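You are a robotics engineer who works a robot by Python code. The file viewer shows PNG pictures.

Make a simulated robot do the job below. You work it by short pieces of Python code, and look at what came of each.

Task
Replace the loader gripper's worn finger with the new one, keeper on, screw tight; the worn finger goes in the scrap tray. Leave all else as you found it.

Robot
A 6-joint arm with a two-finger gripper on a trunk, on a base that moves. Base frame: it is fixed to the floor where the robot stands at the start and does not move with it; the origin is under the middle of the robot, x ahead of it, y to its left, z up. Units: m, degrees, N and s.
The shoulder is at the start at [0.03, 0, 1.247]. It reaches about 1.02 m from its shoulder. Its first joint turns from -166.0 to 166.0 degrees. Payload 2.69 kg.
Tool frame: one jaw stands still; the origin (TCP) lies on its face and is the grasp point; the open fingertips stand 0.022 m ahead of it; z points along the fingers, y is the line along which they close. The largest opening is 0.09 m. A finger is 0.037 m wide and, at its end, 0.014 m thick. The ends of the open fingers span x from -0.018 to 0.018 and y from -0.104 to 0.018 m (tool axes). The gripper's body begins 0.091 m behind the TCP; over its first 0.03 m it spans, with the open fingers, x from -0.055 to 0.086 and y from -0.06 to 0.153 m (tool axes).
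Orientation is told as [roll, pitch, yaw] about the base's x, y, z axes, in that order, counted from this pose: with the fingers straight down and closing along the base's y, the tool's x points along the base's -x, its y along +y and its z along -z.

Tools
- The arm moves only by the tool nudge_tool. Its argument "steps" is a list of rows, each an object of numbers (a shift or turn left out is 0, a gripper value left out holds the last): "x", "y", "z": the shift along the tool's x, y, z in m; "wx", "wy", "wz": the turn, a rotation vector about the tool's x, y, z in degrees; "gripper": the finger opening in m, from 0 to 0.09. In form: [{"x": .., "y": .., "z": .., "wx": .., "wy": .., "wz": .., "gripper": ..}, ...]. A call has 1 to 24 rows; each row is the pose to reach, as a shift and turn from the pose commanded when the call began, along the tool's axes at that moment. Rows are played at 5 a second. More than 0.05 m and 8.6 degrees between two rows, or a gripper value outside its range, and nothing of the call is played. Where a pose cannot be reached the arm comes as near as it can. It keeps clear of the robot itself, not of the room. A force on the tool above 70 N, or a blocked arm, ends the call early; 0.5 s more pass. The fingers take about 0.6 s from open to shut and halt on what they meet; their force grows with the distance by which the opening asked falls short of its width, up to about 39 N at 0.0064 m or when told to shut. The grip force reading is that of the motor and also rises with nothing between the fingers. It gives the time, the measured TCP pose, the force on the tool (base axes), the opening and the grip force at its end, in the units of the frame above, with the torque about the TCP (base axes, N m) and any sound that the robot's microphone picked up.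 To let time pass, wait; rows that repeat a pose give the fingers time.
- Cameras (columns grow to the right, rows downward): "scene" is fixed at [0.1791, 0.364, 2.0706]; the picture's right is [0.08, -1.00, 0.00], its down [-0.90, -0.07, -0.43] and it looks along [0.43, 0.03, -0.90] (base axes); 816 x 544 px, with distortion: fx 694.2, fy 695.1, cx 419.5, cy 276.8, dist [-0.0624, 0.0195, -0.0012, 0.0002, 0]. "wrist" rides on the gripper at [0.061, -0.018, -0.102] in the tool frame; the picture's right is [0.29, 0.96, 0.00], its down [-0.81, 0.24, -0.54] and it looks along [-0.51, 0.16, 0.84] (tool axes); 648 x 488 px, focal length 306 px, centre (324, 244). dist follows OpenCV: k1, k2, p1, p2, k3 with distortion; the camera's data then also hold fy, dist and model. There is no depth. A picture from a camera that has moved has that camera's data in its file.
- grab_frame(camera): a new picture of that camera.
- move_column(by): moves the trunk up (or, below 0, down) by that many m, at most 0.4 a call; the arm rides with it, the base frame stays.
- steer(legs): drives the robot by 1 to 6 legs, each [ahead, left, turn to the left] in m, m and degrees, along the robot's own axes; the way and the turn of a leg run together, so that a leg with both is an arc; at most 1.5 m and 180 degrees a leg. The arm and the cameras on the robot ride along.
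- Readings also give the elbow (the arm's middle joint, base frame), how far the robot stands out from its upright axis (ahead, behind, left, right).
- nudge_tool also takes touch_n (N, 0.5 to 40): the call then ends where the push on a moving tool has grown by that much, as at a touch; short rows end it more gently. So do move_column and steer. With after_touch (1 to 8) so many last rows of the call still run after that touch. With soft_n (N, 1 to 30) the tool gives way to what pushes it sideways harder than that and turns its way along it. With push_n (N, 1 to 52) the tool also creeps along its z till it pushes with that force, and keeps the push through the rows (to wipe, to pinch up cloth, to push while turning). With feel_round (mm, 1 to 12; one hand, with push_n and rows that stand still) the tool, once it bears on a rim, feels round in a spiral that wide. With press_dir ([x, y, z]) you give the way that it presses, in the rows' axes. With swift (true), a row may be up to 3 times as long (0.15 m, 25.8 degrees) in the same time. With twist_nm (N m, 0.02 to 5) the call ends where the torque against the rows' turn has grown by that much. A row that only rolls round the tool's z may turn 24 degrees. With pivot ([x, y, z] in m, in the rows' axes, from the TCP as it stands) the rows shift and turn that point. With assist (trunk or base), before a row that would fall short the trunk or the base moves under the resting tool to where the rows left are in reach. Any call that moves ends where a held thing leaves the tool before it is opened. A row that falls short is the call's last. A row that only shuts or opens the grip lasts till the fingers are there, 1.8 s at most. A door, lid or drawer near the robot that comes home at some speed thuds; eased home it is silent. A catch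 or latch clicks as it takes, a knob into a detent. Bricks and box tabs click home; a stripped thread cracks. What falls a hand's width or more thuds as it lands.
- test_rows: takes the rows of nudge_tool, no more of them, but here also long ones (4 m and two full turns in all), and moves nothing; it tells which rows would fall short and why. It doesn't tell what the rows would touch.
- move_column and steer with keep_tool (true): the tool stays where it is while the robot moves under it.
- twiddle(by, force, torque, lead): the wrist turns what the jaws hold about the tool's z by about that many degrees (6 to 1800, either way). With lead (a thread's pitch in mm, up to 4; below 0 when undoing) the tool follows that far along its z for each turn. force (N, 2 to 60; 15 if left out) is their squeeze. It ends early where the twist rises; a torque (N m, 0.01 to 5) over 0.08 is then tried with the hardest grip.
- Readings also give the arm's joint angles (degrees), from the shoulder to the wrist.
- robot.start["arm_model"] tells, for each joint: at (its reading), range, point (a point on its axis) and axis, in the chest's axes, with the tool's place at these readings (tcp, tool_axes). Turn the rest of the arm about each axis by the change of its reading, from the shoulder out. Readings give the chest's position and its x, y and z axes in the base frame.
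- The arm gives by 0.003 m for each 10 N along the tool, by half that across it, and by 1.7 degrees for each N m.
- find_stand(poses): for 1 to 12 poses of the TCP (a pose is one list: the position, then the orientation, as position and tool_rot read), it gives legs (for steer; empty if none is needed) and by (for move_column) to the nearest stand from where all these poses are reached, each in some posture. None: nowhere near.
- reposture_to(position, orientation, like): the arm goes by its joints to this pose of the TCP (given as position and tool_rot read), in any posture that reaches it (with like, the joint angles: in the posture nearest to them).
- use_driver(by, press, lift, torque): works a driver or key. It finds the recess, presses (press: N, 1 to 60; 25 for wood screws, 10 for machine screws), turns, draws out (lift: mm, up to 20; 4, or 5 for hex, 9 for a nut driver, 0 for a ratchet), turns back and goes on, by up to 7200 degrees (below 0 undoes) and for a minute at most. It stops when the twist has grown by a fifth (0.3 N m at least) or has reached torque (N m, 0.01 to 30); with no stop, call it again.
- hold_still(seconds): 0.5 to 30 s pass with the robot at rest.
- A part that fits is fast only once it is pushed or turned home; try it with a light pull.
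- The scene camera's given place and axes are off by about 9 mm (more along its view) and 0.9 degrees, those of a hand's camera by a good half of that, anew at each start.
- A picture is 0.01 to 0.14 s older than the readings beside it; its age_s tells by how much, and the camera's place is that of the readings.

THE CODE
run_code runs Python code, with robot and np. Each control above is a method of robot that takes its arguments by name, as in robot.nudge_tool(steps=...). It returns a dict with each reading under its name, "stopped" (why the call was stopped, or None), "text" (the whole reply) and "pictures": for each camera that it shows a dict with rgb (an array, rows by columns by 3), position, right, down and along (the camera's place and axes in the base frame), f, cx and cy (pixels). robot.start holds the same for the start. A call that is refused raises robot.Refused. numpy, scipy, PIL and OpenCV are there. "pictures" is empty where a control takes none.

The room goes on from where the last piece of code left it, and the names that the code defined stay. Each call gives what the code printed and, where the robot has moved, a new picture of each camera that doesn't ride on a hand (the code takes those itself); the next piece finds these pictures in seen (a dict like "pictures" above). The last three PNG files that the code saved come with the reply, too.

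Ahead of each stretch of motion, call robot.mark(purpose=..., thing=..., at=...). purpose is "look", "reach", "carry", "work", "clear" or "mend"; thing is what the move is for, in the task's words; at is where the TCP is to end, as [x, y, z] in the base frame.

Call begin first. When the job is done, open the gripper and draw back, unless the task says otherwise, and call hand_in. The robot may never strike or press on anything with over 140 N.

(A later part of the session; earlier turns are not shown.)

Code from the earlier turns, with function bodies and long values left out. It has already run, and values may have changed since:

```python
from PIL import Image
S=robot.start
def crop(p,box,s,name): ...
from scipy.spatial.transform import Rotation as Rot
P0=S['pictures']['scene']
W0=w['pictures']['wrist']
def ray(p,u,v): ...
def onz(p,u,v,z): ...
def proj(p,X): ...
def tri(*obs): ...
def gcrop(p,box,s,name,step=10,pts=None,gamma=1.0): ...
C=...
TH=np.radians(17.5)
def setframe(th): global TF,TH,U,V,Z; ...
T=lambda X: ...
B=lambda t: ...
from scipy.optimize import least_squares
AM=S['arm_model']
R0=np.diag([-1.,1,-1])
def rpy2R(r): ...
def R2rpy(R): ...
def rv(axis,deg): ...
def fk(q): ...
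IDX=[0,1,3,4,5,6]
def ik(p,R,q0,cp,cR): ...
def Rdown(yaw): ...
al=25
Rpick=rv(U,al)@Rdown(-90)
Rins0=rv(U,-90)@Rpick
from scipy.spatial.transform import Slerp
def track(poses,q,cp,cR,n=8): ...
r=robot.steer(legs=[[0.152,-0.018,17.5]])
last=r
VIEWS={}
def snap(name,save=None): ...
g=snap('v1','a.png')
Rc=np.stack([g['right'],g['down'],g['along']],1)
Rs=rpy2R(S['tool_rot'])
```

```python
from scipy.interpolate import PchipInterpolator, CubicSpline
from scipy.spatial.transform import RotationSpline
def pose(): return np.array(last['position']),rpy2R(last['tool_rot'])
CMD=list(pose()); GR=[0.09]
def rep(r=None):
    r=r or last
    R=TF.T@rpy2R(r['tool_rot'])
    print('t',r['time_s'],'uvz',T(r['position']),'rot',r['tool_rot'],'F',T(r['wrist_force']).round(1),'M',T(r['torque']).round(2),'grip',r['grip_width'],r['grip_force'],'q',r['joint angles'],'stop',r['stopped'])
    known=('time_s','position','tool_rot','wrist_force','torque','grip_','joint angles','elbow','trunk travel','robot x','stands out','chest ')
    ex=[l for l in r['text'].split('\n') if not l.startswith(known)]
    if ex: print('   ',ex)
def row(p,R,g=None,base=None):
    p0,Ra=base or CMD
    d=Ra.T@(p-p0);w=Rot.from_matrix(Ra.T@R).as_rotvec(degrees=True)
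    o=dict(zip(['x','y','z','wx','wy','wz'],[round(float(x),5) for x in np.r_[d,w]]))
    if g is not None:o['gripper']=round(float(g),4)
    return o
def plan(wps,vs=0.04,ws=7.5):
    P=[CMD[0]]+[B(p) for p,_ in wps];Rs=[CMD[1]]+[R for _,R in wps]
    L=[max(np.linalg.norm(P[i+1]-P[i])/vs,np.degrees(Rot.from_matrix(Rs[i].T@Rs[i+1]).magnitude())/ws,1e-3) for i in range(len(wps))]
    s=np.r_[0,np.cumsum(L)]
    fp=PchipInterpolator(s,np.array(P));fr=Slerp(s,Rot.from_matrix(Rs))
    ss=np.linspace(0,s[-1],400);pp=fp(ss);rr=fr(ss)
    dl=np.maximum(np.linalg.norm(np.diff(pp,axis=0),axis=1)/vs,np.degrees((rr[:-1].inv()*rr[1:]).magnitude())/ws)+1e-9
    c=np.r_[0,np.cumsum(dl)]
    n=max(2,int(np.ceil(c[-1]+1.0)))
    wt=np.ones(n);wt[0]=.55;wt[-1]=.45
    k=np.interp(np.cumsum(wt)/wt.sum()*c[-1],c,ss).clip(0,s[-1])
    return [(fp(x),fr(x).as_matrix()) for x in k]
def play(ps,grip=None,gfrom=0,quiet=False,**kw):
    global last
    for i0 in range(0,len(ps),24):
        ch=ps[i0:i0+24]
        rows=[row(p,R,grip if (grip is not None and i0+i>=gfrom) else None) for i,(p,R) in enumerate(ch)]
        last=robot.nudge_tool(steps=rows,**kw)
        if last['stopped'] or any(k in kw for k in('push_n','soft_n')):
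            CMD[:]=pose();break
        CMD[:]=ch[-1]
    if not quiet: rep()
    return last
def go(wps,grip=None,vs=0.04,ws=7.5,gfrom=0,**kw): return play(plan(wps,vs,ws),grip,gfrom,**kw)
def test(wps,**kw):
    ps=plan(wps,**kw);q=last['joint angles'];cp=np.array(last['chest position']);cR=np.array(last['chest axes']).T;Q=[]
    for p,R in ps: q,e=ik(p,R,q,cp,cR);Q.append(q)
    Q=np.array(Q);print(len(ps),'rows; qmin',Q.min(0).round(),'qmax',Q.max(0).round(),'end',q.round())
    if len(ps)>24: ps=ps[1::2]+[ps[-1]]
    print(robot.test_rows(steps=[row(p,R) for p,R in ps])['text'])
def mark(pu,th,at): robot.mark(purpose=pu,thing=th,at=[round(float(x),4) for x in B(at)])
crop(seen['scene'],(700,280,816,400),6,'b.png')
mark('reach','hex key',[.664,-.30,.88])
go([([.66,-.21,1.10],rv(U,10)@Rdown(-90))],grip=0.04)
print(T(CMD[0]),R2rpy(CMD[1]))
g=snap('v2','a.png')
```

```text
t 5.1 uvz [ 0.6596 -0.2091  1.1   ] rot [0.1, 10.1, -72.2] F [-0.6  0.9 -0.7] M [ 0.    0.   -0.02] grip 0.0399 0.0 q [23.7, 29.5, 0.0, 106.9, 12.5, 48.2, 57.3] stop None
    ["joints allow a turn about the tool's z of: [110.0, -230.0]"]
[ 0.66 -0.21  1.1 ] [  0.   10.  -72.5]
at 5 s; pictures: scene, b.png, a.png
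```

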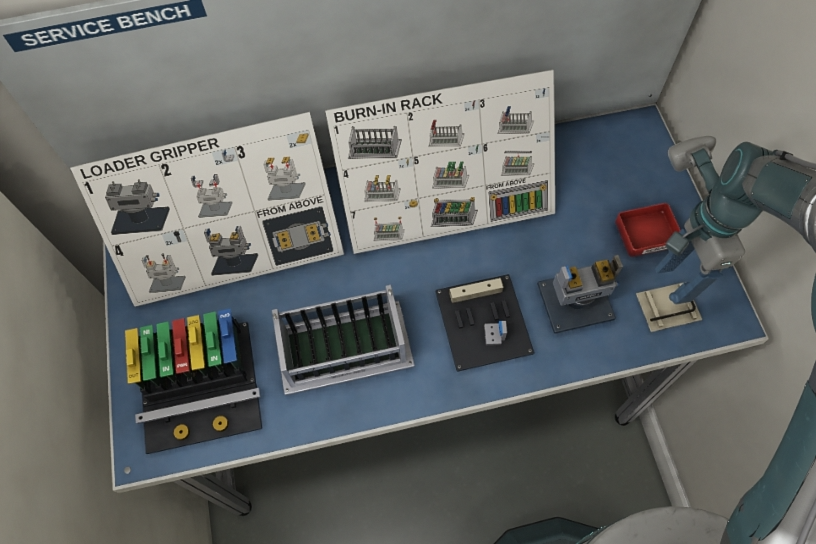

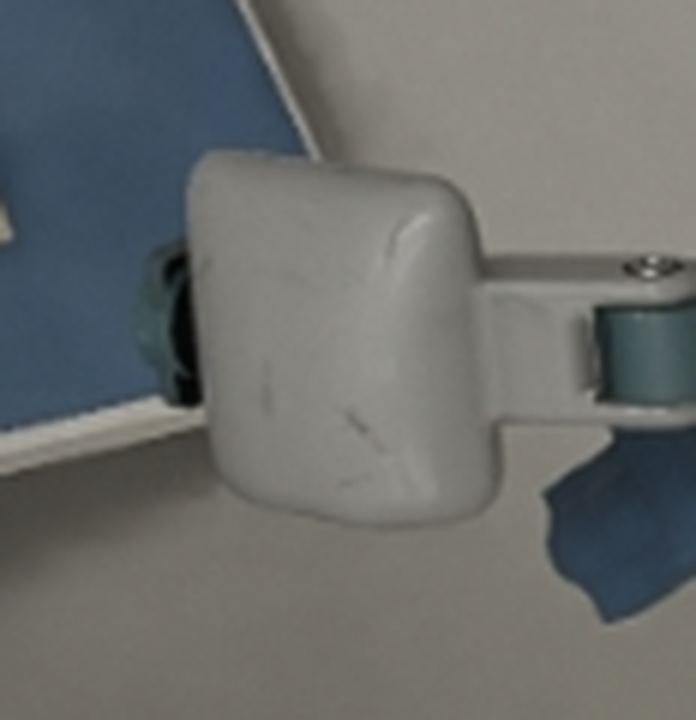

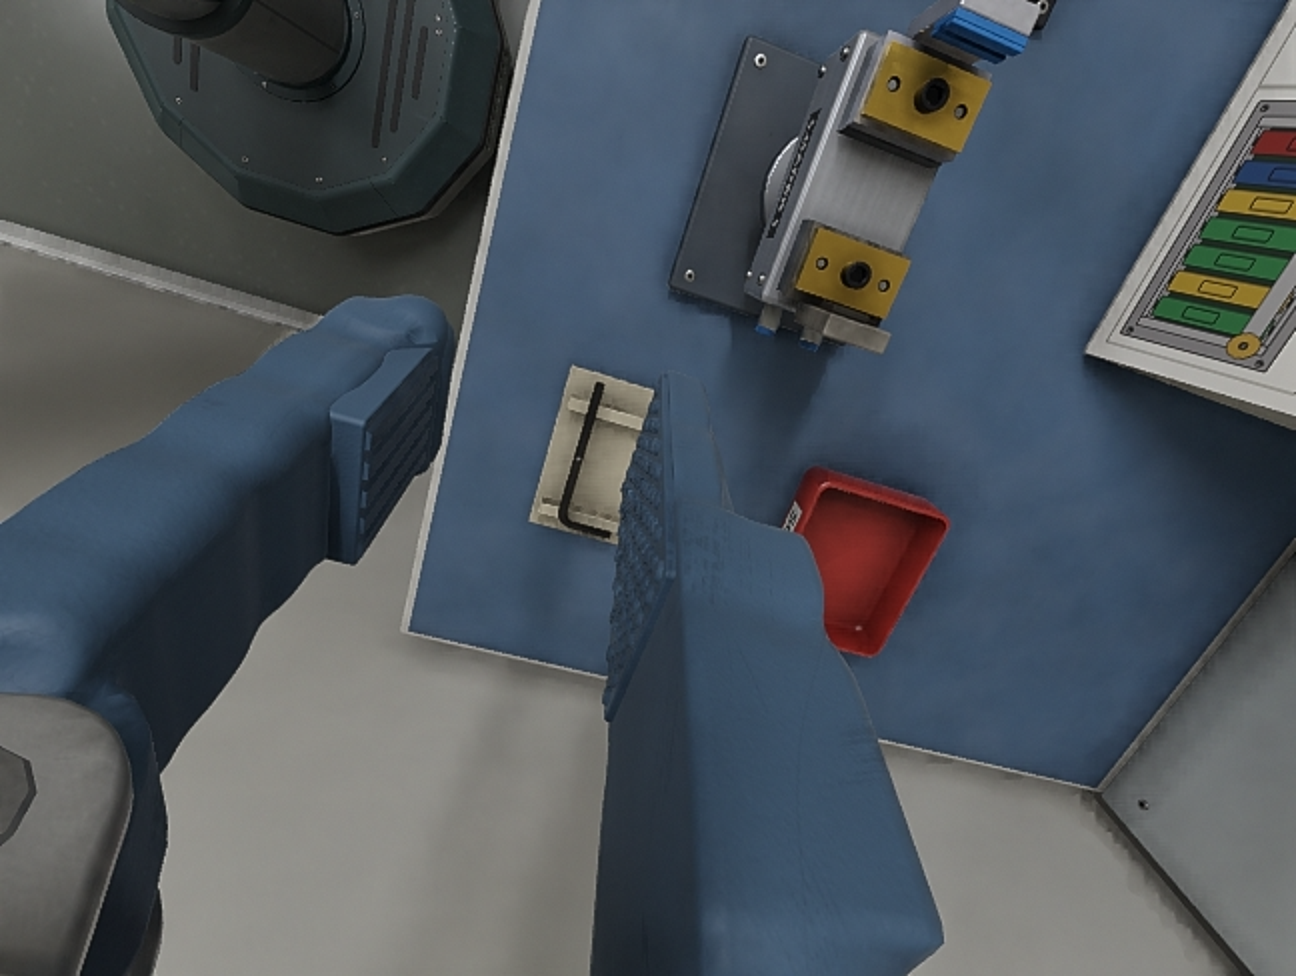

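```python
SC={'v2':seen['scene']}
gcrop(seen['scene'],(640,120,816,320),5,'a.png',step=20)
gcrop(VIEWS['v2'],(325,0,535,190),5.5,'b.png',gamma=.75)
gcrop(VIEWS['v2'],(150,135,350,300),6,'c.png',gamma=.75)
```

```text
at 5 s; pictures: a.png, b.png, c.png
```

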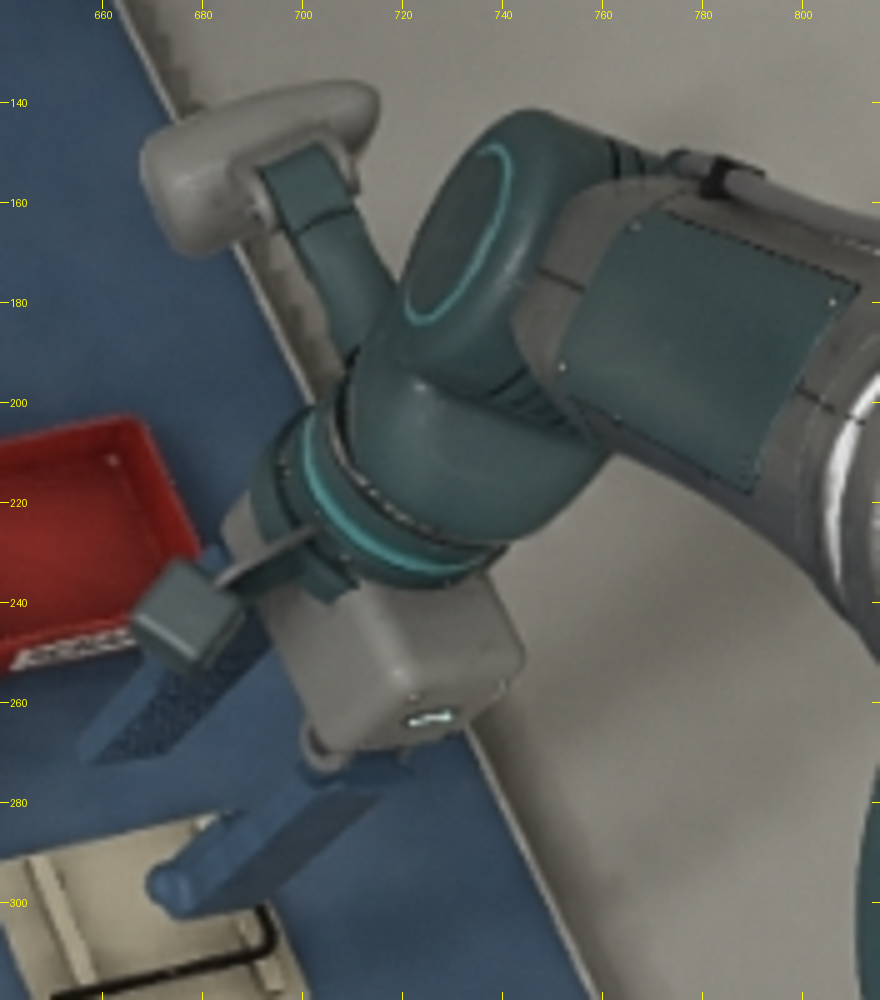

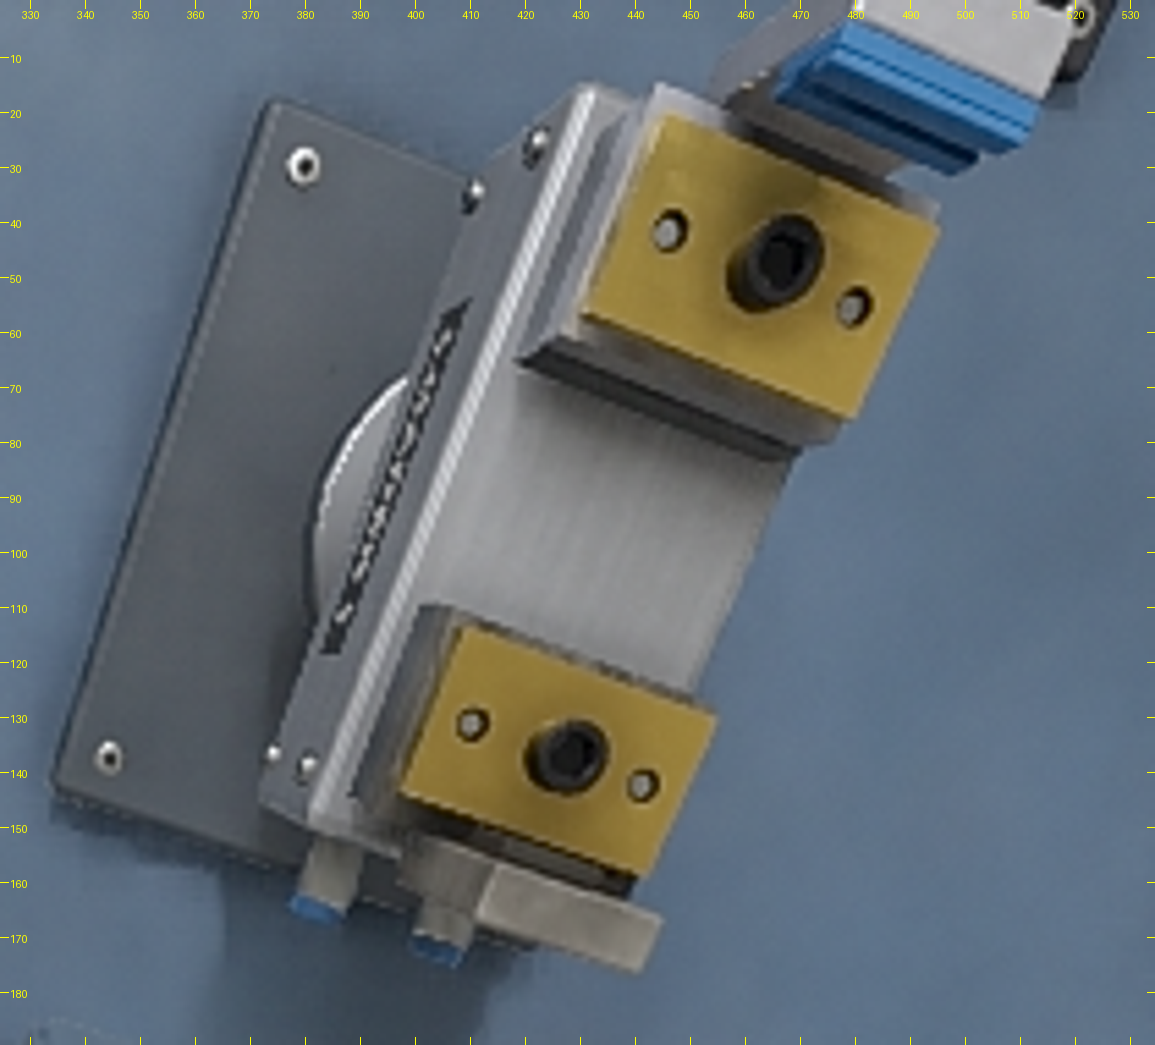

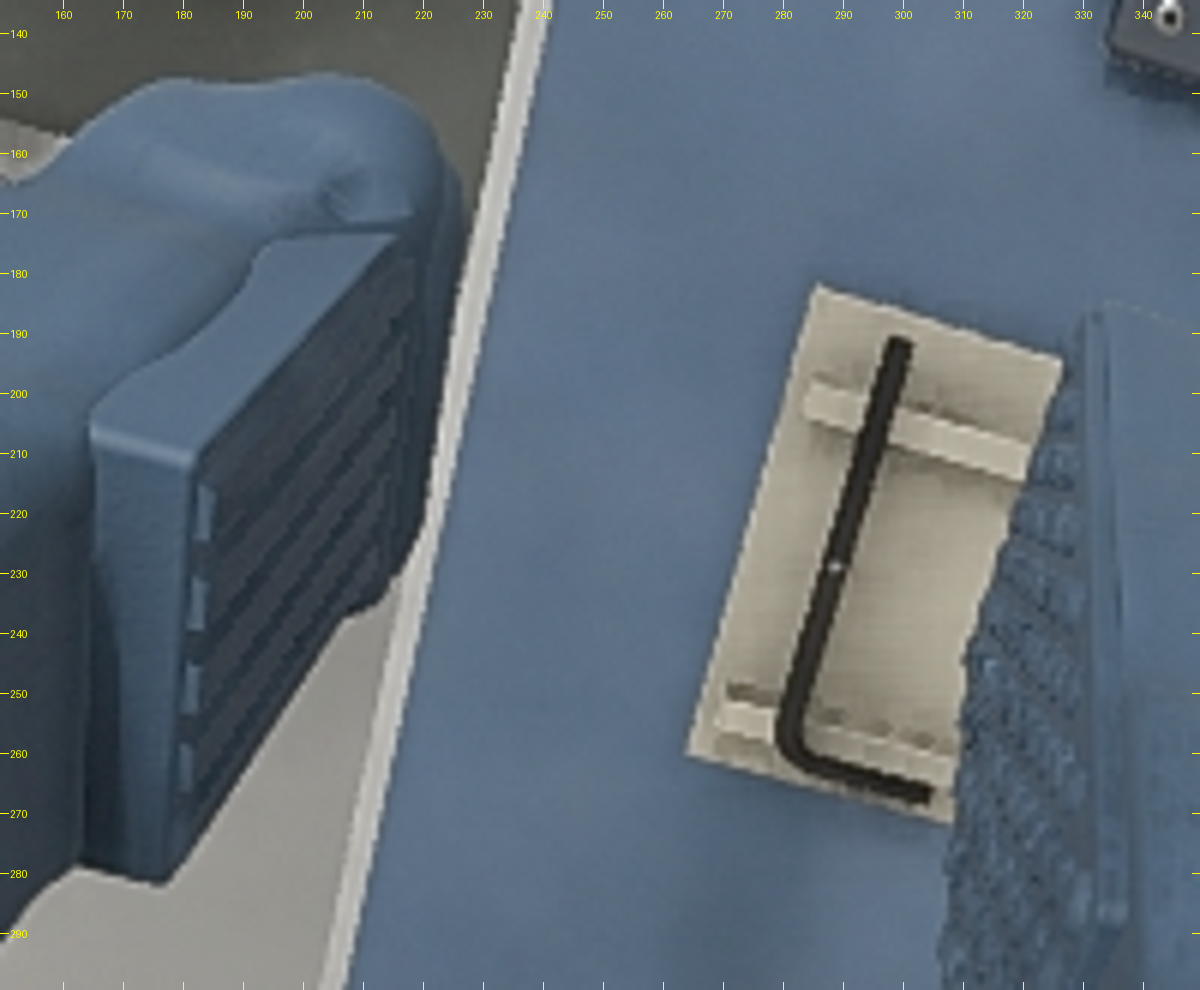

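```python
gcrop(VIEWS['v1'],(230,208,320,280),12,'a.png',step=5)
gcrop(VIEWS['v1'],(400,260,510,360),9,'b.png')
gcrop(VIEWS['v2'],(385,100,465,185),12,'c.png',step=5,gamma=.6)
```

```text
at 5 s; pictures: a.png, b.png, c.png
```

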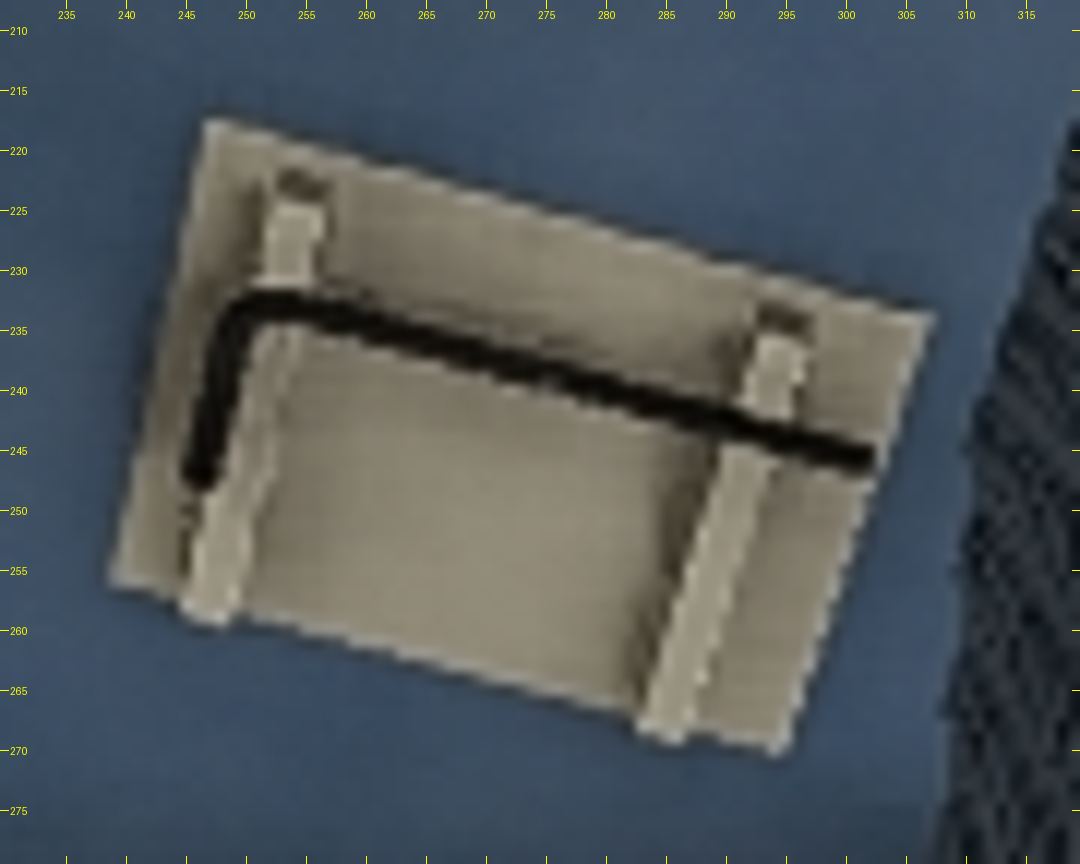

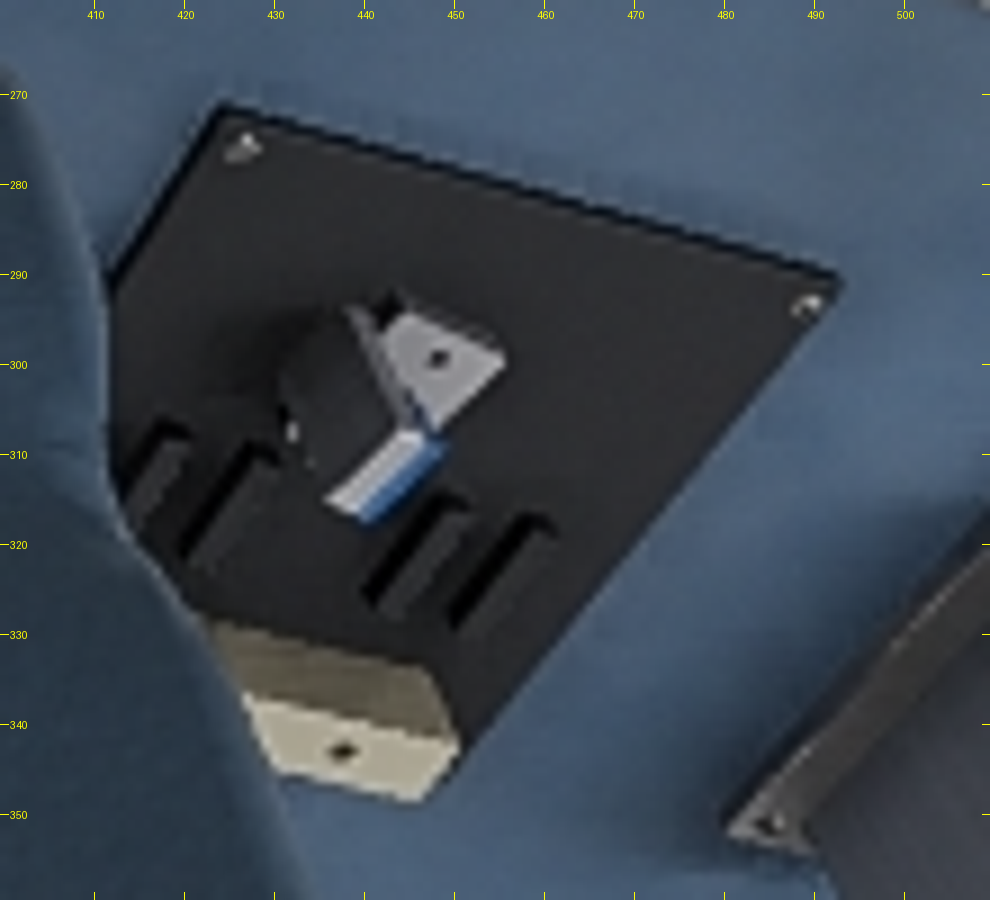

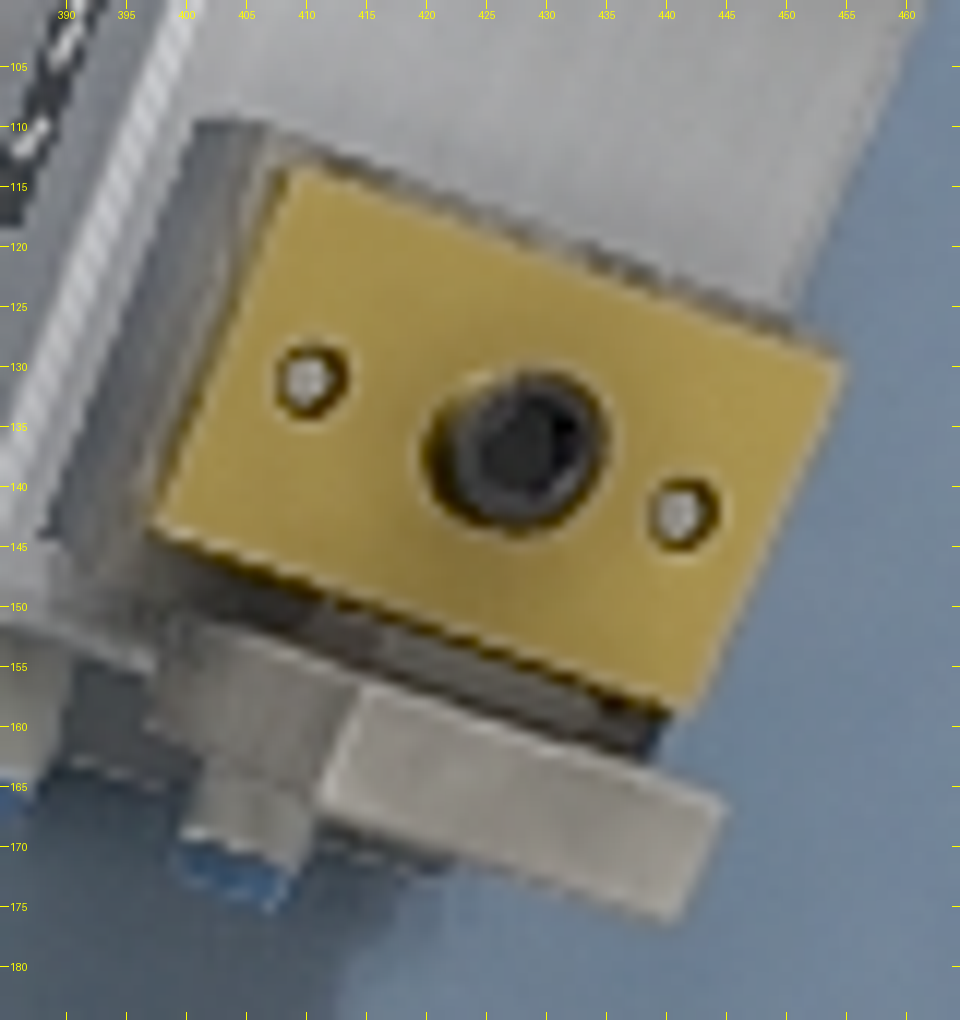

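```python
W0=dict(W0);W0['tcp']=np.array(S['position']);W0['R']=rpy2R(S['tool_rot']);VIEWS['v0']=W0
OBS={}
def add(view,sig=.5,**k):
    for n,uv in k.items(): OBS[(view,n)]=(np.array(uv,float),sig)
for k,(a,b) in C.items():
    if k!='tablecorner': add('sc',**{k:a});add('v0',**{k:b})
add('v1',pl_nr=(426.3,276),pl_nl=(489,293.5),bh_l=(437.6,343),f_n=(448.2,299.3),r_nr=(246.5,217.3),r_nl=(307.5,233.7),r_fl=(295,270.5),r_fr=(238.5,256.2),ktip=(302.3,245.8),kshort=(246,248.3),railL=(294.8,235.8),railR=(254.3,224.7))
add('v2',g_nl=(379.8,29.6),g_nr=(344.3,137.3),r_nl=(285.7,181.7),r_nr=(263.7,260),ktip=(299.5,190.7),kshort=(304.7,267.2),railL=(284,201.2),railR=(269.5,254),kmark=(288.7,228.8),
 kR_nl=(408.7,113),kR_fl=(455,129.7),kR_fr=(442,159),kR_nr=(397.3,143.5),hR_n=(410.4,131.2),hR_f=(441.3,142.3),sR=(428.5,136.8),hL_n=(446.3,41.4),hL_f=(479.8,55.3),sL=(466.5,46.3),
 kL_nl=(445,20),kL_fl=(495.3,41.5),kL_fr=(479.7,75.7),kL_nr=(430.5,56.3),b_nl=(414.7,156.5),b_fl=(445,166.5),b_fr=(441,176.3),b_nr=(411,166.5))
add('sc',g_nr=(609.5,314),g_fl=(543,284.3),r_nl=(650.3,331.7),r_nr=(701.7,319.2),r_fr=(685.6,281.3),r_fl=(635.3,292.7),ktip=(649.6,319.5),kshort=(688.2,293.5),railL=(661,324.8),railR=(694.5,317),kmark=(673.8,313.8))
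add('sc',.7,kR_fl=(594.5,261),kR_fr=(607.5,259),kR_nr=(614,278),kR_nl=(601.5,280.5),hR_n=(607,275.3),hR_f=(602.3,263),sR=(605.3,268.2),b_fl=(613.5,255),b_fr=(617.5,254.3),b_nr=(622.5,265.3),b_nl=(618.5,266.2),hL_n=(574.8,282.6),sL=(573,275.2),kL_nl=(569.5,288),kL_nr=(582,285))
HEt=np.array([0.0603,-0.0172,-0.1027]);HER=Rot.from_matrix([[0.2865,-0.8086,-0.514],[0.9581,0.2417,0.1539],[-0.0002,-0.5366,0.8439]]).as_matrix()
# mean nominal mount from the views
def nominal():
    ts=[];rs=[]
    for g in VIEWS.values():
        ts.append(g['R'].T@(g['position']-g['tcp']));rs.append(g['R'].T@np.stack([g['right'],g['down'],g['along']],1))
    return np.mean(ts,0),Rot.from_matrix(rs).mean().as_matrix()
CAL={'he':np.zeros(6),'sc':np.zeros(6),'f':0.,'v':{}};PTS={}
def corr(p,d,f=0):
    Rc=np.stack([p['right'],p['down'],p['along']],1);q=dict(p)
    q['position']=p['position']+Rc@d[:3];Rn=Rc@Rot.from_rotvec(d[3:]).as_matrix()
    q['right'],q['down'],q['along']=Rn.T;q['f']=p['f']+f;return q
def cam(v,cal=None):
    cal=cal or CAL
    if v=='sc': return corr(P0,cal['sc'])
    return corr(VIEWS[v],cal['he']+cal['v'].get(v,np.zeros(6)),cal['f'])
EXTRA=[]
def BA(show=True,names=None):
    global COV
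    cnt={}
    for v,n in OBS: cnt.setdefault(n,[]).append(v)
    ns=[n for n in cnt if len(cnt[n])>1];vs=sorted({v for v,n in OBS if v!='sc'})
    for n in ns:
        if n not in PTS: PTS[n]=tri(*[(cam(v),*OBS[(v,n)][0]) for v in cnt[n]])[0]
    by={v:[n for n in ns if (v,n) in OBS] for v in vs+['sc']}
    ix={n:i for i,n in enumerate(ns)}
    def un(x):
        return {'he':x[:6],'sc':x[6:12],'f':x[12],'v':{v:x[13+6*i:19+6*i] for i,v in enumerate(vs)}},x[13+6*len(vs):].reshape(-1,3)
    def f(x):
        cal,X=un(x);r=[cal['he']/np.r_[[.003]*3,[.006]*3],cal['sc']/np.r_[.007,.007,.012,[.012]*3],[cal['f']/1.0]]
        for v in vs: r.append(cal['v'][v]/np.r_[[.0004]*3,[.0015]*3])
        for v,l in by.items():
            if l: r.append(((proj(cam(v,cal),X[[ix[n] for n in l]])-np.array([OBS[(v,n)][0] for n in l]))/np.array([OBS[(v,n)][1] for n in l])[:,None]).ravel())
        for e in EXTRA: r.append(np.atleast_1d(e(cal,{n:X[ix[n]] for n in ns})))
        return np.concatenate(r)
    x0=np.r_[CAL['he'],CAL['sc'],CAL['f'],np.concatenate([CAL['v'].get(v,np.zeros(6)) for v in vs]),np.concatenate([PTS[n] for n in ns])]
    s=least_squares(f,x0,x_scale='jac',loss='soft_l1',f_scale=2.)
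    cal,X=un(s.x);CAL.update(cal)
    sd=np.sqrt(np.diag(np.linalg.inv(s.jac.T@s.jac)))
    for n in ns: PTS[n]=X[ix[n]]
    print('cost',round(s.cost,1),'n',len(s.fun)-len(x0),'he',cal['he'],'sd',sd[:6],'f',round(cal['f'],2),'sc',cal['sc'])
    if show:
        for n in (names or ns):
            i=13+6*len(vs)+3*ix[n]
            print(n,T(PTS[n]),(sd[i:i+3]*1e3).round(1),{v:round(float(np.linalg.norm(proj(cam(v),PTS[n])[0]-OBS[(v,n)][0])),1) for v in cnt[n]})
EXTRA.append(lambda c,X:np.array([X['pl_nl'][2]-X['pl_nr'][2],X['pl_nl'][2]-X['pl_fl'][2],X['pl_fr'][2]-X['pl_fl'][2],X['g_nl'][2]-X['g_nr'][2],X['r_nl'][2]-X['r_nr'][2],X['r_nl'][2]-X['r_fl'][2],X['bh_l'][2]-X['bh_r'][2],X['hR_n'][2]-X['hR_f'][2],X['hR_n'][2]-X['hL_n'][2]])/.0002)
BA()
for v,u_,v_ in [('v0',289,180),('v0',280,20),('v1',262,112),('v1',284,2),('sc',643,425),('sc',688,543),('v2',2,110),('v2',160,158)]: print('skirt',v,T(onz(cam(v),u_,v_,0)))
```

```text
cost 9.3 n 65 he [ 0.0022  0.0011  0.0004  0.0035 -0.0002 -0.0116] sd [0.0018 0.0022 0.0027 0.0034 0.0035 0.0051] f 0.19 sc [ 0.0009  0.0019 -0.0036  0.0028  0.0032  0.0112]
pl_nl [0.6559 0.1295 0.8577] [2.6 3.3 4.7] {'sc': 0.2, 'v0': 0.3, 'v1': 0.3}
pl_nr [ 0.6544 -0.0064  0.8577] [2.  2.5 4.7] {'sc': 0.2, 'v0': 0.2, 'v1': 0.1}
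pl_fl [0.8109 0.1281 0.8577] [3.  3.7 4.8] {'sc': 0.4, 'v0': 0.4}
pl_fr [ 0.8087 -0.0078  0.8577] [2.5 3.  4.8] {'sc': 0.2, 'v0': 0.3}
bh_l [0.793  0.0847 0.8787] [2.6 3.4 4.9] {'sc': 0.1, 'v0': 0.1, 'v1': 0.1}
bh_r [0.7923 0.0349 0.8787] [2.6 3.1 4.9] {'sc': 0.1, 'v0': 0.2}
f_c [0.7015 0.0536 0.8644] [2.5 3.  4.8] {'sc': 0.1, 'v0': 0.1}
f_n [0.6887 0.0561 0.8646] [2.3 2.9 4.7] {'sc': 0.1, 'v0': 0.2, 'v1': 0.1}
g_nl [ 0.6871 -0.0712  0.8616] [1.7 2.3 4.3] {'sc': 0.3, 'v0': 0.2, 'v2': 0.1}
r_nr [ 0.6361 -0.3483  0.8512] [1.1 1.1 4.5] {'v1': 0.1, 'v2': 0.1, 'sc': 0.1}
r_nl [ 0.637  -0.242   0.8512] [1.1 1.3 4.5] {'v1': 0.3, 'v2': 0.4, 'sc': 0.4}
r_fl [ 0.7197 -0.2432  0.8512] [1.6 1.6 4.5] {'v1': 0.3, 'sc': 0.3}
r_fr [ 0.7178 -0.3486  0.8535] [2.2 1.4 5.2] {'v1': 0.0, 'sc': 0.0}
ktip [ 0.6556 -0.245   0.8631] [1.2 1.3 4.6] {'v1': 0.2, 'v2': 0.2, 'sc': 0.4}
kshort [ 0.6881 -0.337   0.8652] [1.4 1.2 4.7] {'v1': 0.3, 'v2': 0.2, 'sc': 0.0}
railL [ 0.6415 -0.2626  0.8609] [1.1 1.2 4.6] {'v1': 0.1, 'v2': 0.0, 'sc': 0.1}
railR [ 0.6411 -0.3328  0.8605] [1.2 1.2 4.6] {'v1': 0.2, 'v2': 0.5, 'sc': 0.5}
g_nr [ 0.686  -0.1748  0.8616] [1.3 1.8 4.3] {'v2': 0.1, 'sc': 0.1}
kmark [ 0.6553 -0.2926  0.8658] [1.4 1.9 6. ] {'v2': 0.1, 'sc': 0.2}
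kR_nl [ 0.7132 -0.1419  0.9693] [1.6 2.  4.8] {'v2': 0.0, 'sc': 0.1}
kR_fl [ 0.7511 -0.1422  0.9711] [2.  2.1 4.8] {'v2': 0.1, 'sc': 0.5}
kR_fr [ 0.7488 -0.1647  0.9759] [2.2 2.  5.2] {'v2': 0.1, 'sc': 0.3}
kR_nr [ 0.7127 -0.1644  0.9713] [1.7 1.8 5.3] {'v2': 0.1, 'sc': 0.5}
hR_n [ 0.7184 -0.1534  0.9729] [1.5 1.9 4.1] {'v2': 0.1, 'sc': 0.4}
hR_f [ 0.7442 -0.1537  0.9729] [1.7 2.  4.1] {'v2': 0.0, 'sc': 0.1}
sR [ 0.731  -0.1533  0.9785] [1.9 2.  5. ] {'v2': 0.0, 'sc': 0.1}
hL_n [ 0.7189 -0.0935  0.9729] [1.6 2.2 4.1] {'v2': 0.1, 'sc': 0.3}
sL [ 0.7317 -0.0932  0.9775] [1.7 2.3 4.2] {'v2': 0.0, 'sc': 0.1}
kL_nl [ 0.7135 -0.0818  0.9696] [1.6 2.3 4.1] {'v2': 0.1, 'sc': 0.3}
kL_nr [ 0.7126 -0.1045  0.9716] [1.6 2.2 4.3] {'v2': 0.0, 'sc': 0.1}
b_nl [ 0.7199 -0.1689  0.9984] [2.  1.8 5.4] {'v2': 0.1, 'sc': 0.5}
b_fl [ 0.7439 -0.1689  0.9968] [2.3 1.9 5.3] {'v2': 0.0, 'sc': 0.2}
b_fr [ 0.7436 -0.1759  0.998 ] [2.4 1.9 5.5] {'v2': 0.0, 'sc': 0.1}
b_nr [ 0.7196 -0.1758  0.9998] [2.1 1.8 5.6] {'v2': 0.1, 'sc': 0.3}
skirt v0 [ 0.6236 -0.4732  0.    ]
skirt v0 [ 0.0445 -0.4663  0.    ]
skirt v1 [ 0.6406 -0.4721  0.    ]
skirt v1 [ 0.2776 -0.4684  0.    ]
skirt sc [ 0.6078 -0.4804  0.    ]
skirt sc [ 0.2565 -0.4824  0.    ]
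skirt v2 [-0.378  -0.4644  0.    ]
skirt v2 [ 0.1523 -0.4706  0.    ]
at 5 s; pictures: none, as the robot has not moved
```

```python
def tcam(v):
    g=VIEWS[v];t,R=nominal();q=dict(g);q['position']=t;q['right'],q['down'],q['along']=R.T
    return corr(q,CAL['he'],CAL['f'])
def onpl(p,u,v,n,d):
    o,r=ray(p,u,v);n=np.array(n,float);return o+r*(d-o@n)/(r@n)
def sym(v,a,b):
    c=tcam(v);o,d1=ray(c,*a);_,d2=ray(c,*b);d1=d1/d1[2];d2=d2/d2[2]
    t=-2*o[0]/(d1[0]+d2[0]);return o+t*d1,o+t*d2
print(tcam('v2')['position'])
print('fixed top',sym('v2',(333,288),(303,357)));print('fixed tip',sym('v2',(331,187),(310,243)))
print('mov top',sym('v2',(182,212),(177,282)));print('mov low',sym('v2',(216,173.5),(206,238)))
print('mov90 top',sym('v0',(46,188),(61,271)));print('mov90 low',sym('v0',(54,142),(68,218)))
gcrop(VIEWS['v2'],(295,175,375,270),10,'a.png',step=5,gamma=.6)
gcrop(VIEWS['v2'],(290,270,370,370),10,'b.png',step=5,gamma=.6)
p,R=pose();c=cam('sc')
pts=[p+R@np.array(x) for x in [(.018,0,.022),(-.018,0,.022),(0,0,0),(0,-.04,.02),(0,0,-.238),(0,.153,-.11),(.086,-.018,-.1),(.06,-.018,-.102)]]
gcrop(SC['v2'],(640,120,816,320),5,'c.png',step=20,pts=proj(c,pts),gamma=.7)
```

```text
[ 0.0605 -0.0152 -0.1032]
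fixed top (array([ 0.0138,  0.0012, -0.045 ]), array([-0.0138,  0.001 , -0.045 ]))
fixed tip (array([0.0147, 0.0013, 0.0189]), array([-0.0147,  0.0005,  0.0189]))
mov top (array([ 0.013 , -0.0418, -0.0274]), array([-0.013 , -0.0419, -0.0274]))
mov low (array([ 0.014 , -0.0413,  0.0013]), array([-0.014 , -0.042 ,  0.0013]))
mov90 top (array([ 0.0133, -0.0719, -0.0332]), array([-0.0133, -0.072 , -0.0332]))
mov90 low (array([ 0.0135, -0.0873, -0.0082]), array([-0.0135, -0.0866, -0.0082]))
at 5 s; pictures: a.png, b.png, c.png
```

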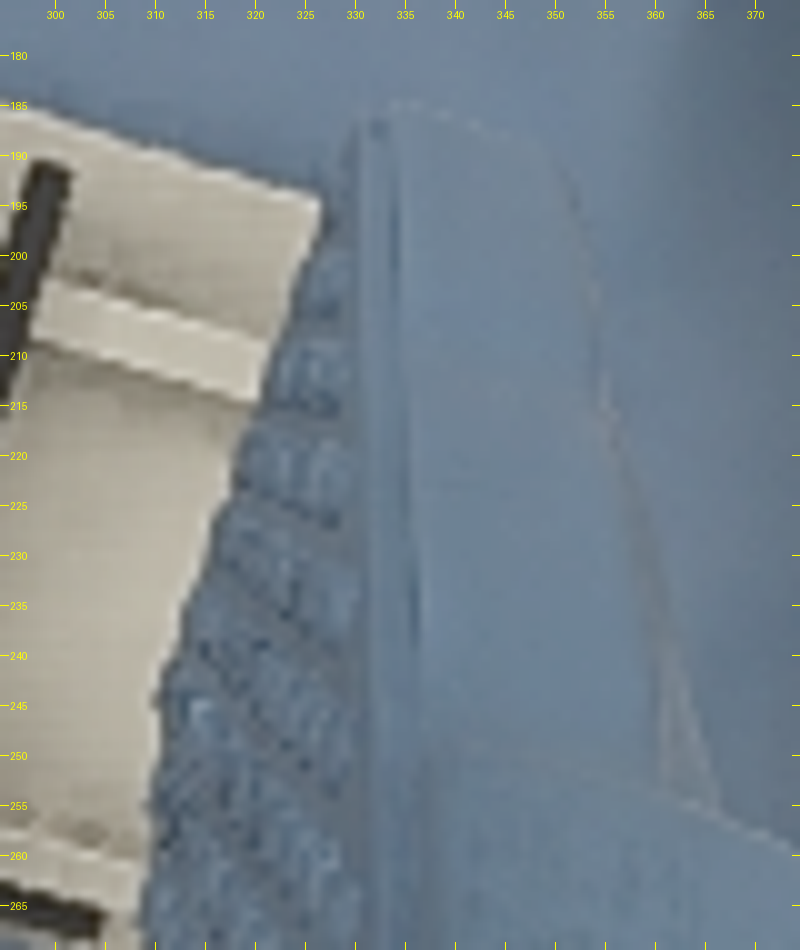

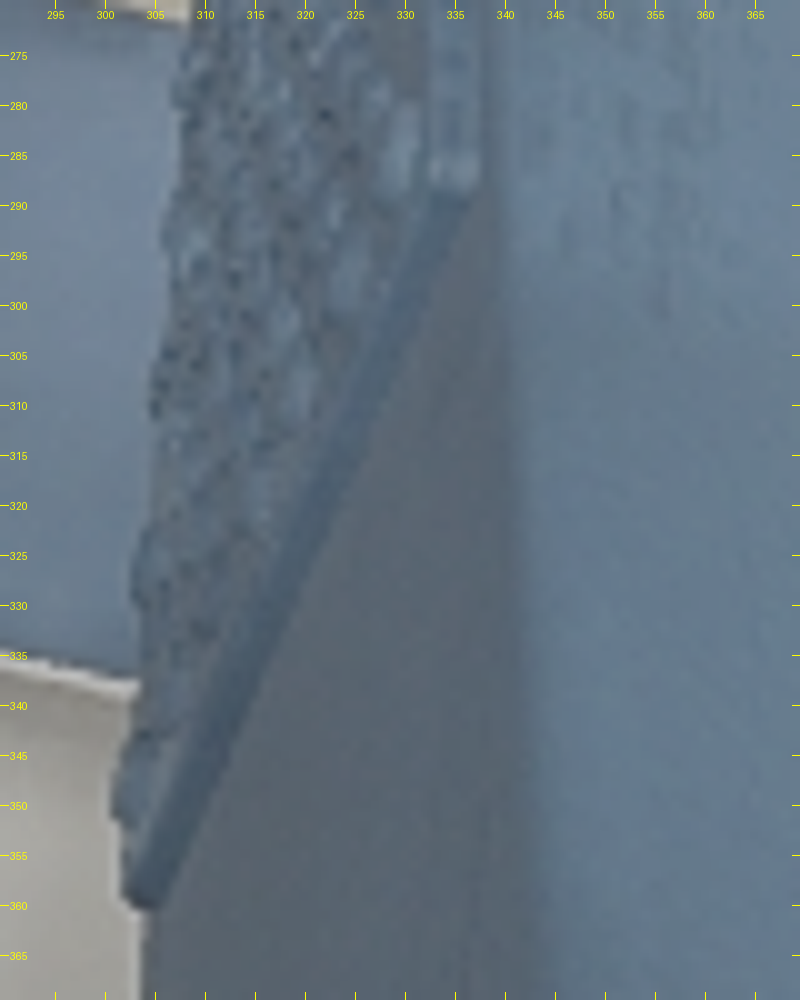

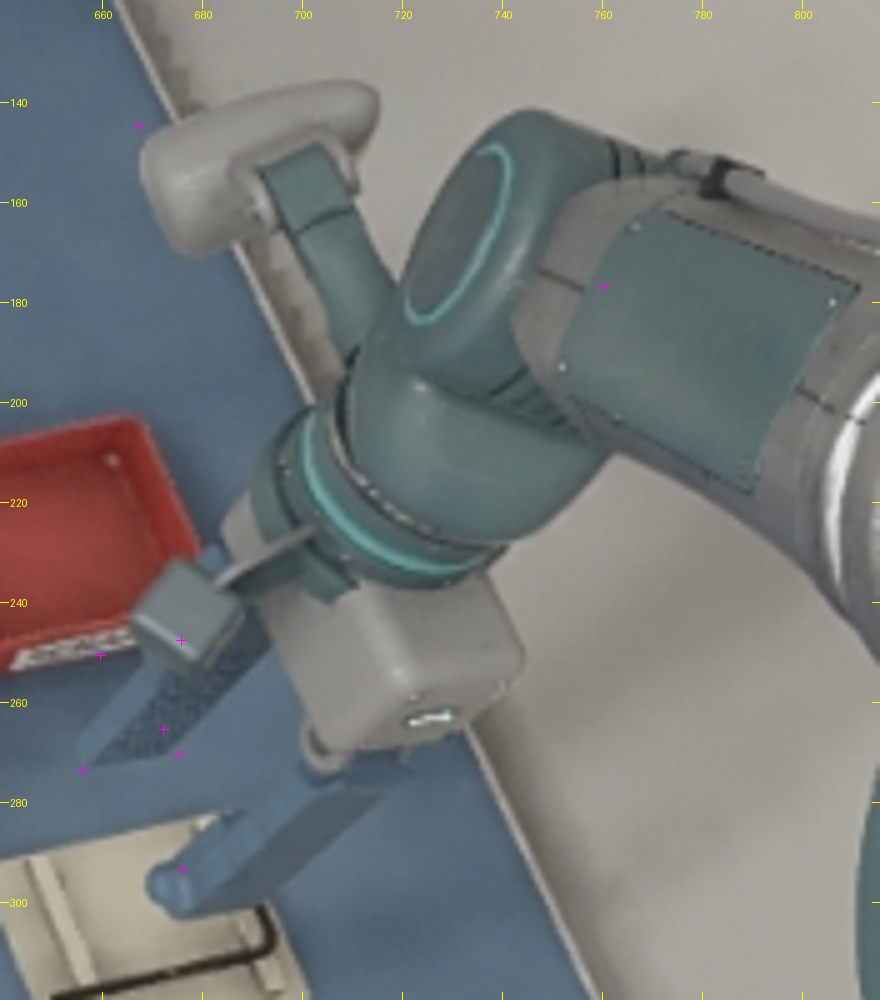

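```python
go([([.667,-.295,0.965],rv(U,20)@Rdown(-90))],grip=0.014)
g=snap('v3','a.png')
gcrop(g,(230,120,380,320),5,'b.png',gamma=.6)
```

```text
t 7.2 uvz [ 0.6682 -0.2955  0.9704] rot [0.4, 20.0, -72.3] F [0.4 0.4 0.2] M [-0.02 -0.02 -0.03] grip 0.0137 0.0 q [34.6, 50.3, 0.0, 93.9, 22.0, 49.1, 38.8] stop None
    ["joints allow a turn about the tool's z of: [130.0, -210.0]"]
at 7 s; pictures: scene, a.png, b.png
```

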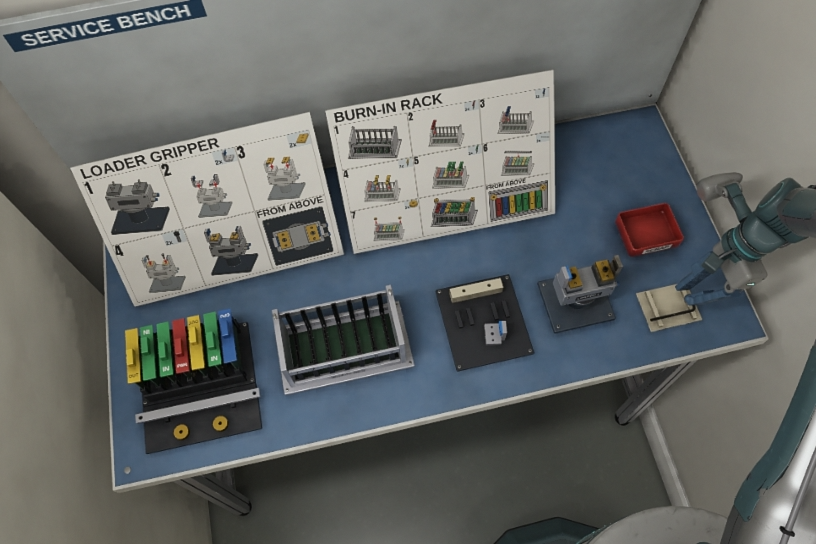

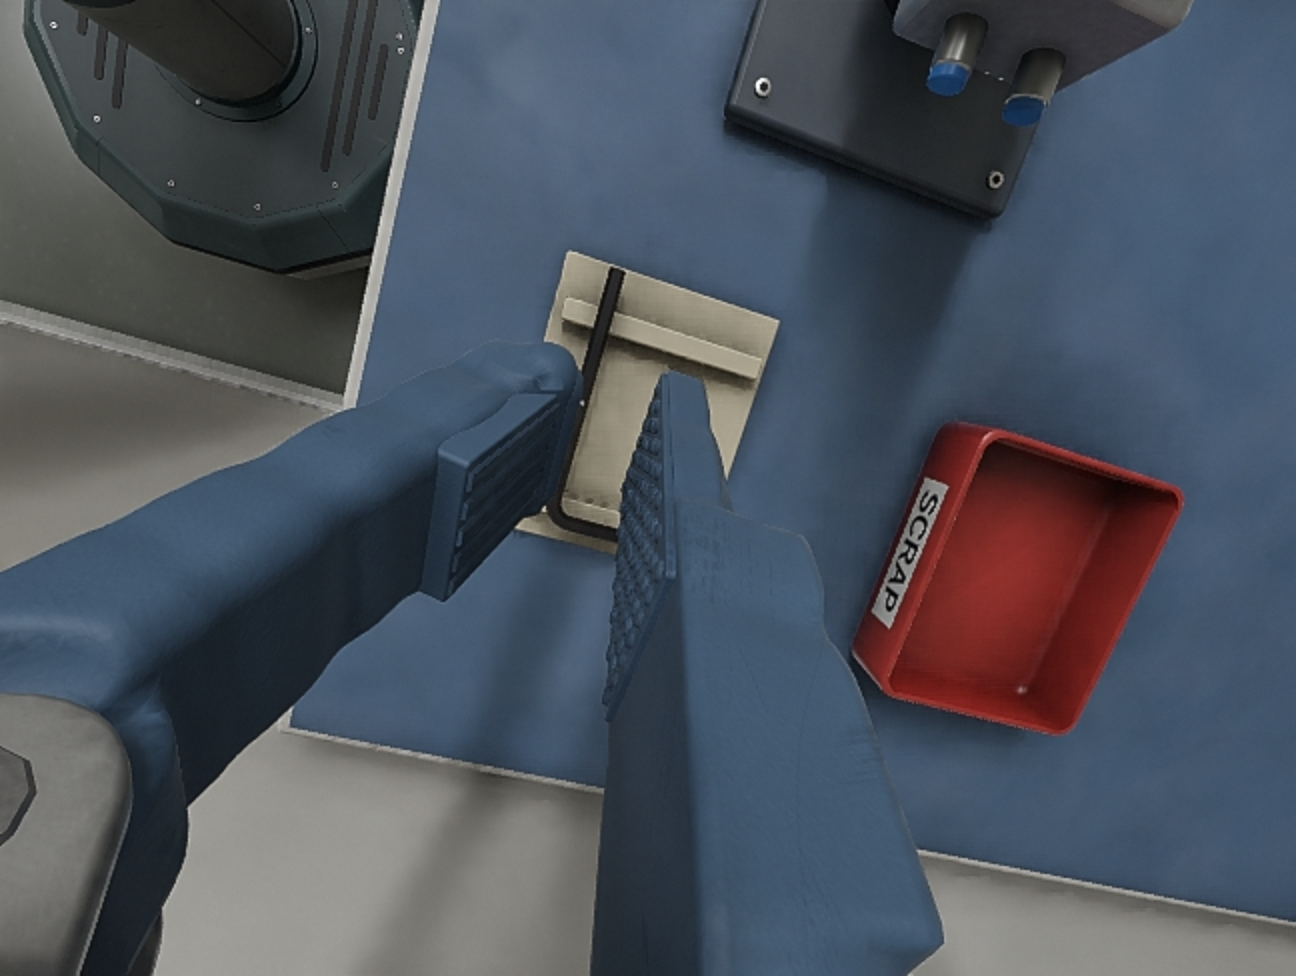

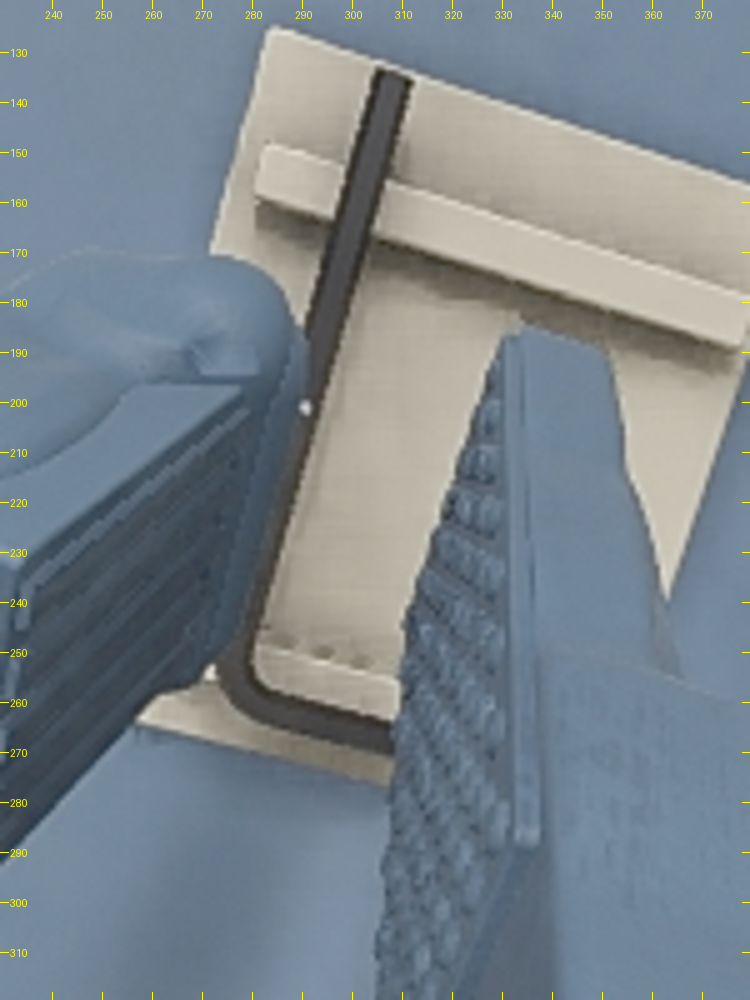

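```python
print(last['text'])
for n,g in VIEWS.items(): print(n,g['R'].T@(g['position']-g['tcp']),g['age_s'])
g2=robot.grab_frame(camera='wrist');print(g2['text']);g2=g2['pictures']['wrist']
print(g2['position'],VIEWS['v3']['position'],np.abs(g2['rgb'].astype(int)-VIEWS['v3']['rgb']).mean())
SC['v3']=seen['scene']
print('pad top',sym('v3',(233,233),(222,299)));print('pad low',sym('v3',(278,197),(260,259)));print('tip',sym('v3',(291,190),(275,249)))
print('tip40',sym('v2',(226,166),(219,225)))
gcrop(SC['v3'],(665,230,775,320),10,'a.png',gamma=.7)
gcrop(VIEWS['v3'],(200,160,310,310),7,'b.png',gamma=.55)
gcrop(VIEWS['v3'],(270,20,520,200),5,'c.png',gamma=.8)
```

```text
time_s: 7.2
position: [0.7261, -0.0809, 0.9704]
tool_rot: [0.4, 20.0, -72.3]
wrist_force: [0.3, 0.5, 0.2]
torque: [-0.01, -0.02, -0.03]
grip_width: 0.0137
grip_force: 0.0
joint angles: [34.6, 50.3, 0.0, 93.9, 22.0, 49.1, 38.8]
elbow: [0.5055, -0.0838, 1.4761]
joints allow a turn about the tool's z of: [130.0, -210.0]
trunk travel left (down, up): [-0.316, 0.224]
robot x, y, heading: [0.1546, 0.0049, 17.8]
stands out: [0.685, 0.27, 0.27, 0.401]
chest position: [0.1584, 0.0044, 1.2475]
chest axes: [[0.9534, 0.3018, -0.0031], [-0.3018, 0.9534, 0.0018], [0.0035, -0.0008, 1.0]]
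v1 [ 0.0602 -0.0171 -0.1027] 0.035
v2 [ 0.0624 -0.0184 -0.1033] 0.026
v0 [ 0.0604 -0.0174 -0.1028] 0.019
v3 [ 0.0618 -0.0181 -0.101 ] 0.034
taken
[ 0.701  -0.0642  1.0863] [ 0.701  -0.0642  1.0863] 2.290974119611415
pad top (array([ 0.0127, -0.0271, -0.03  ]), array([-0.0127, -0.0269, -0.03  ]))
pad low (array([ 0.0141, -0.0185, -0.0028]), array([-0.0141, -0.0195, -0.0028]))
tip (array([ 0.014 , -0.0147,  0.0065]), array([-0.014 , -0.0148,  0.0065]))
tip40 (array([ 0.0134, -0.0409,  0.0128]), array([-0.0134, -0.0404,  0.0128]))
at 7 s; pictures: a.png, b.png, c.png
```

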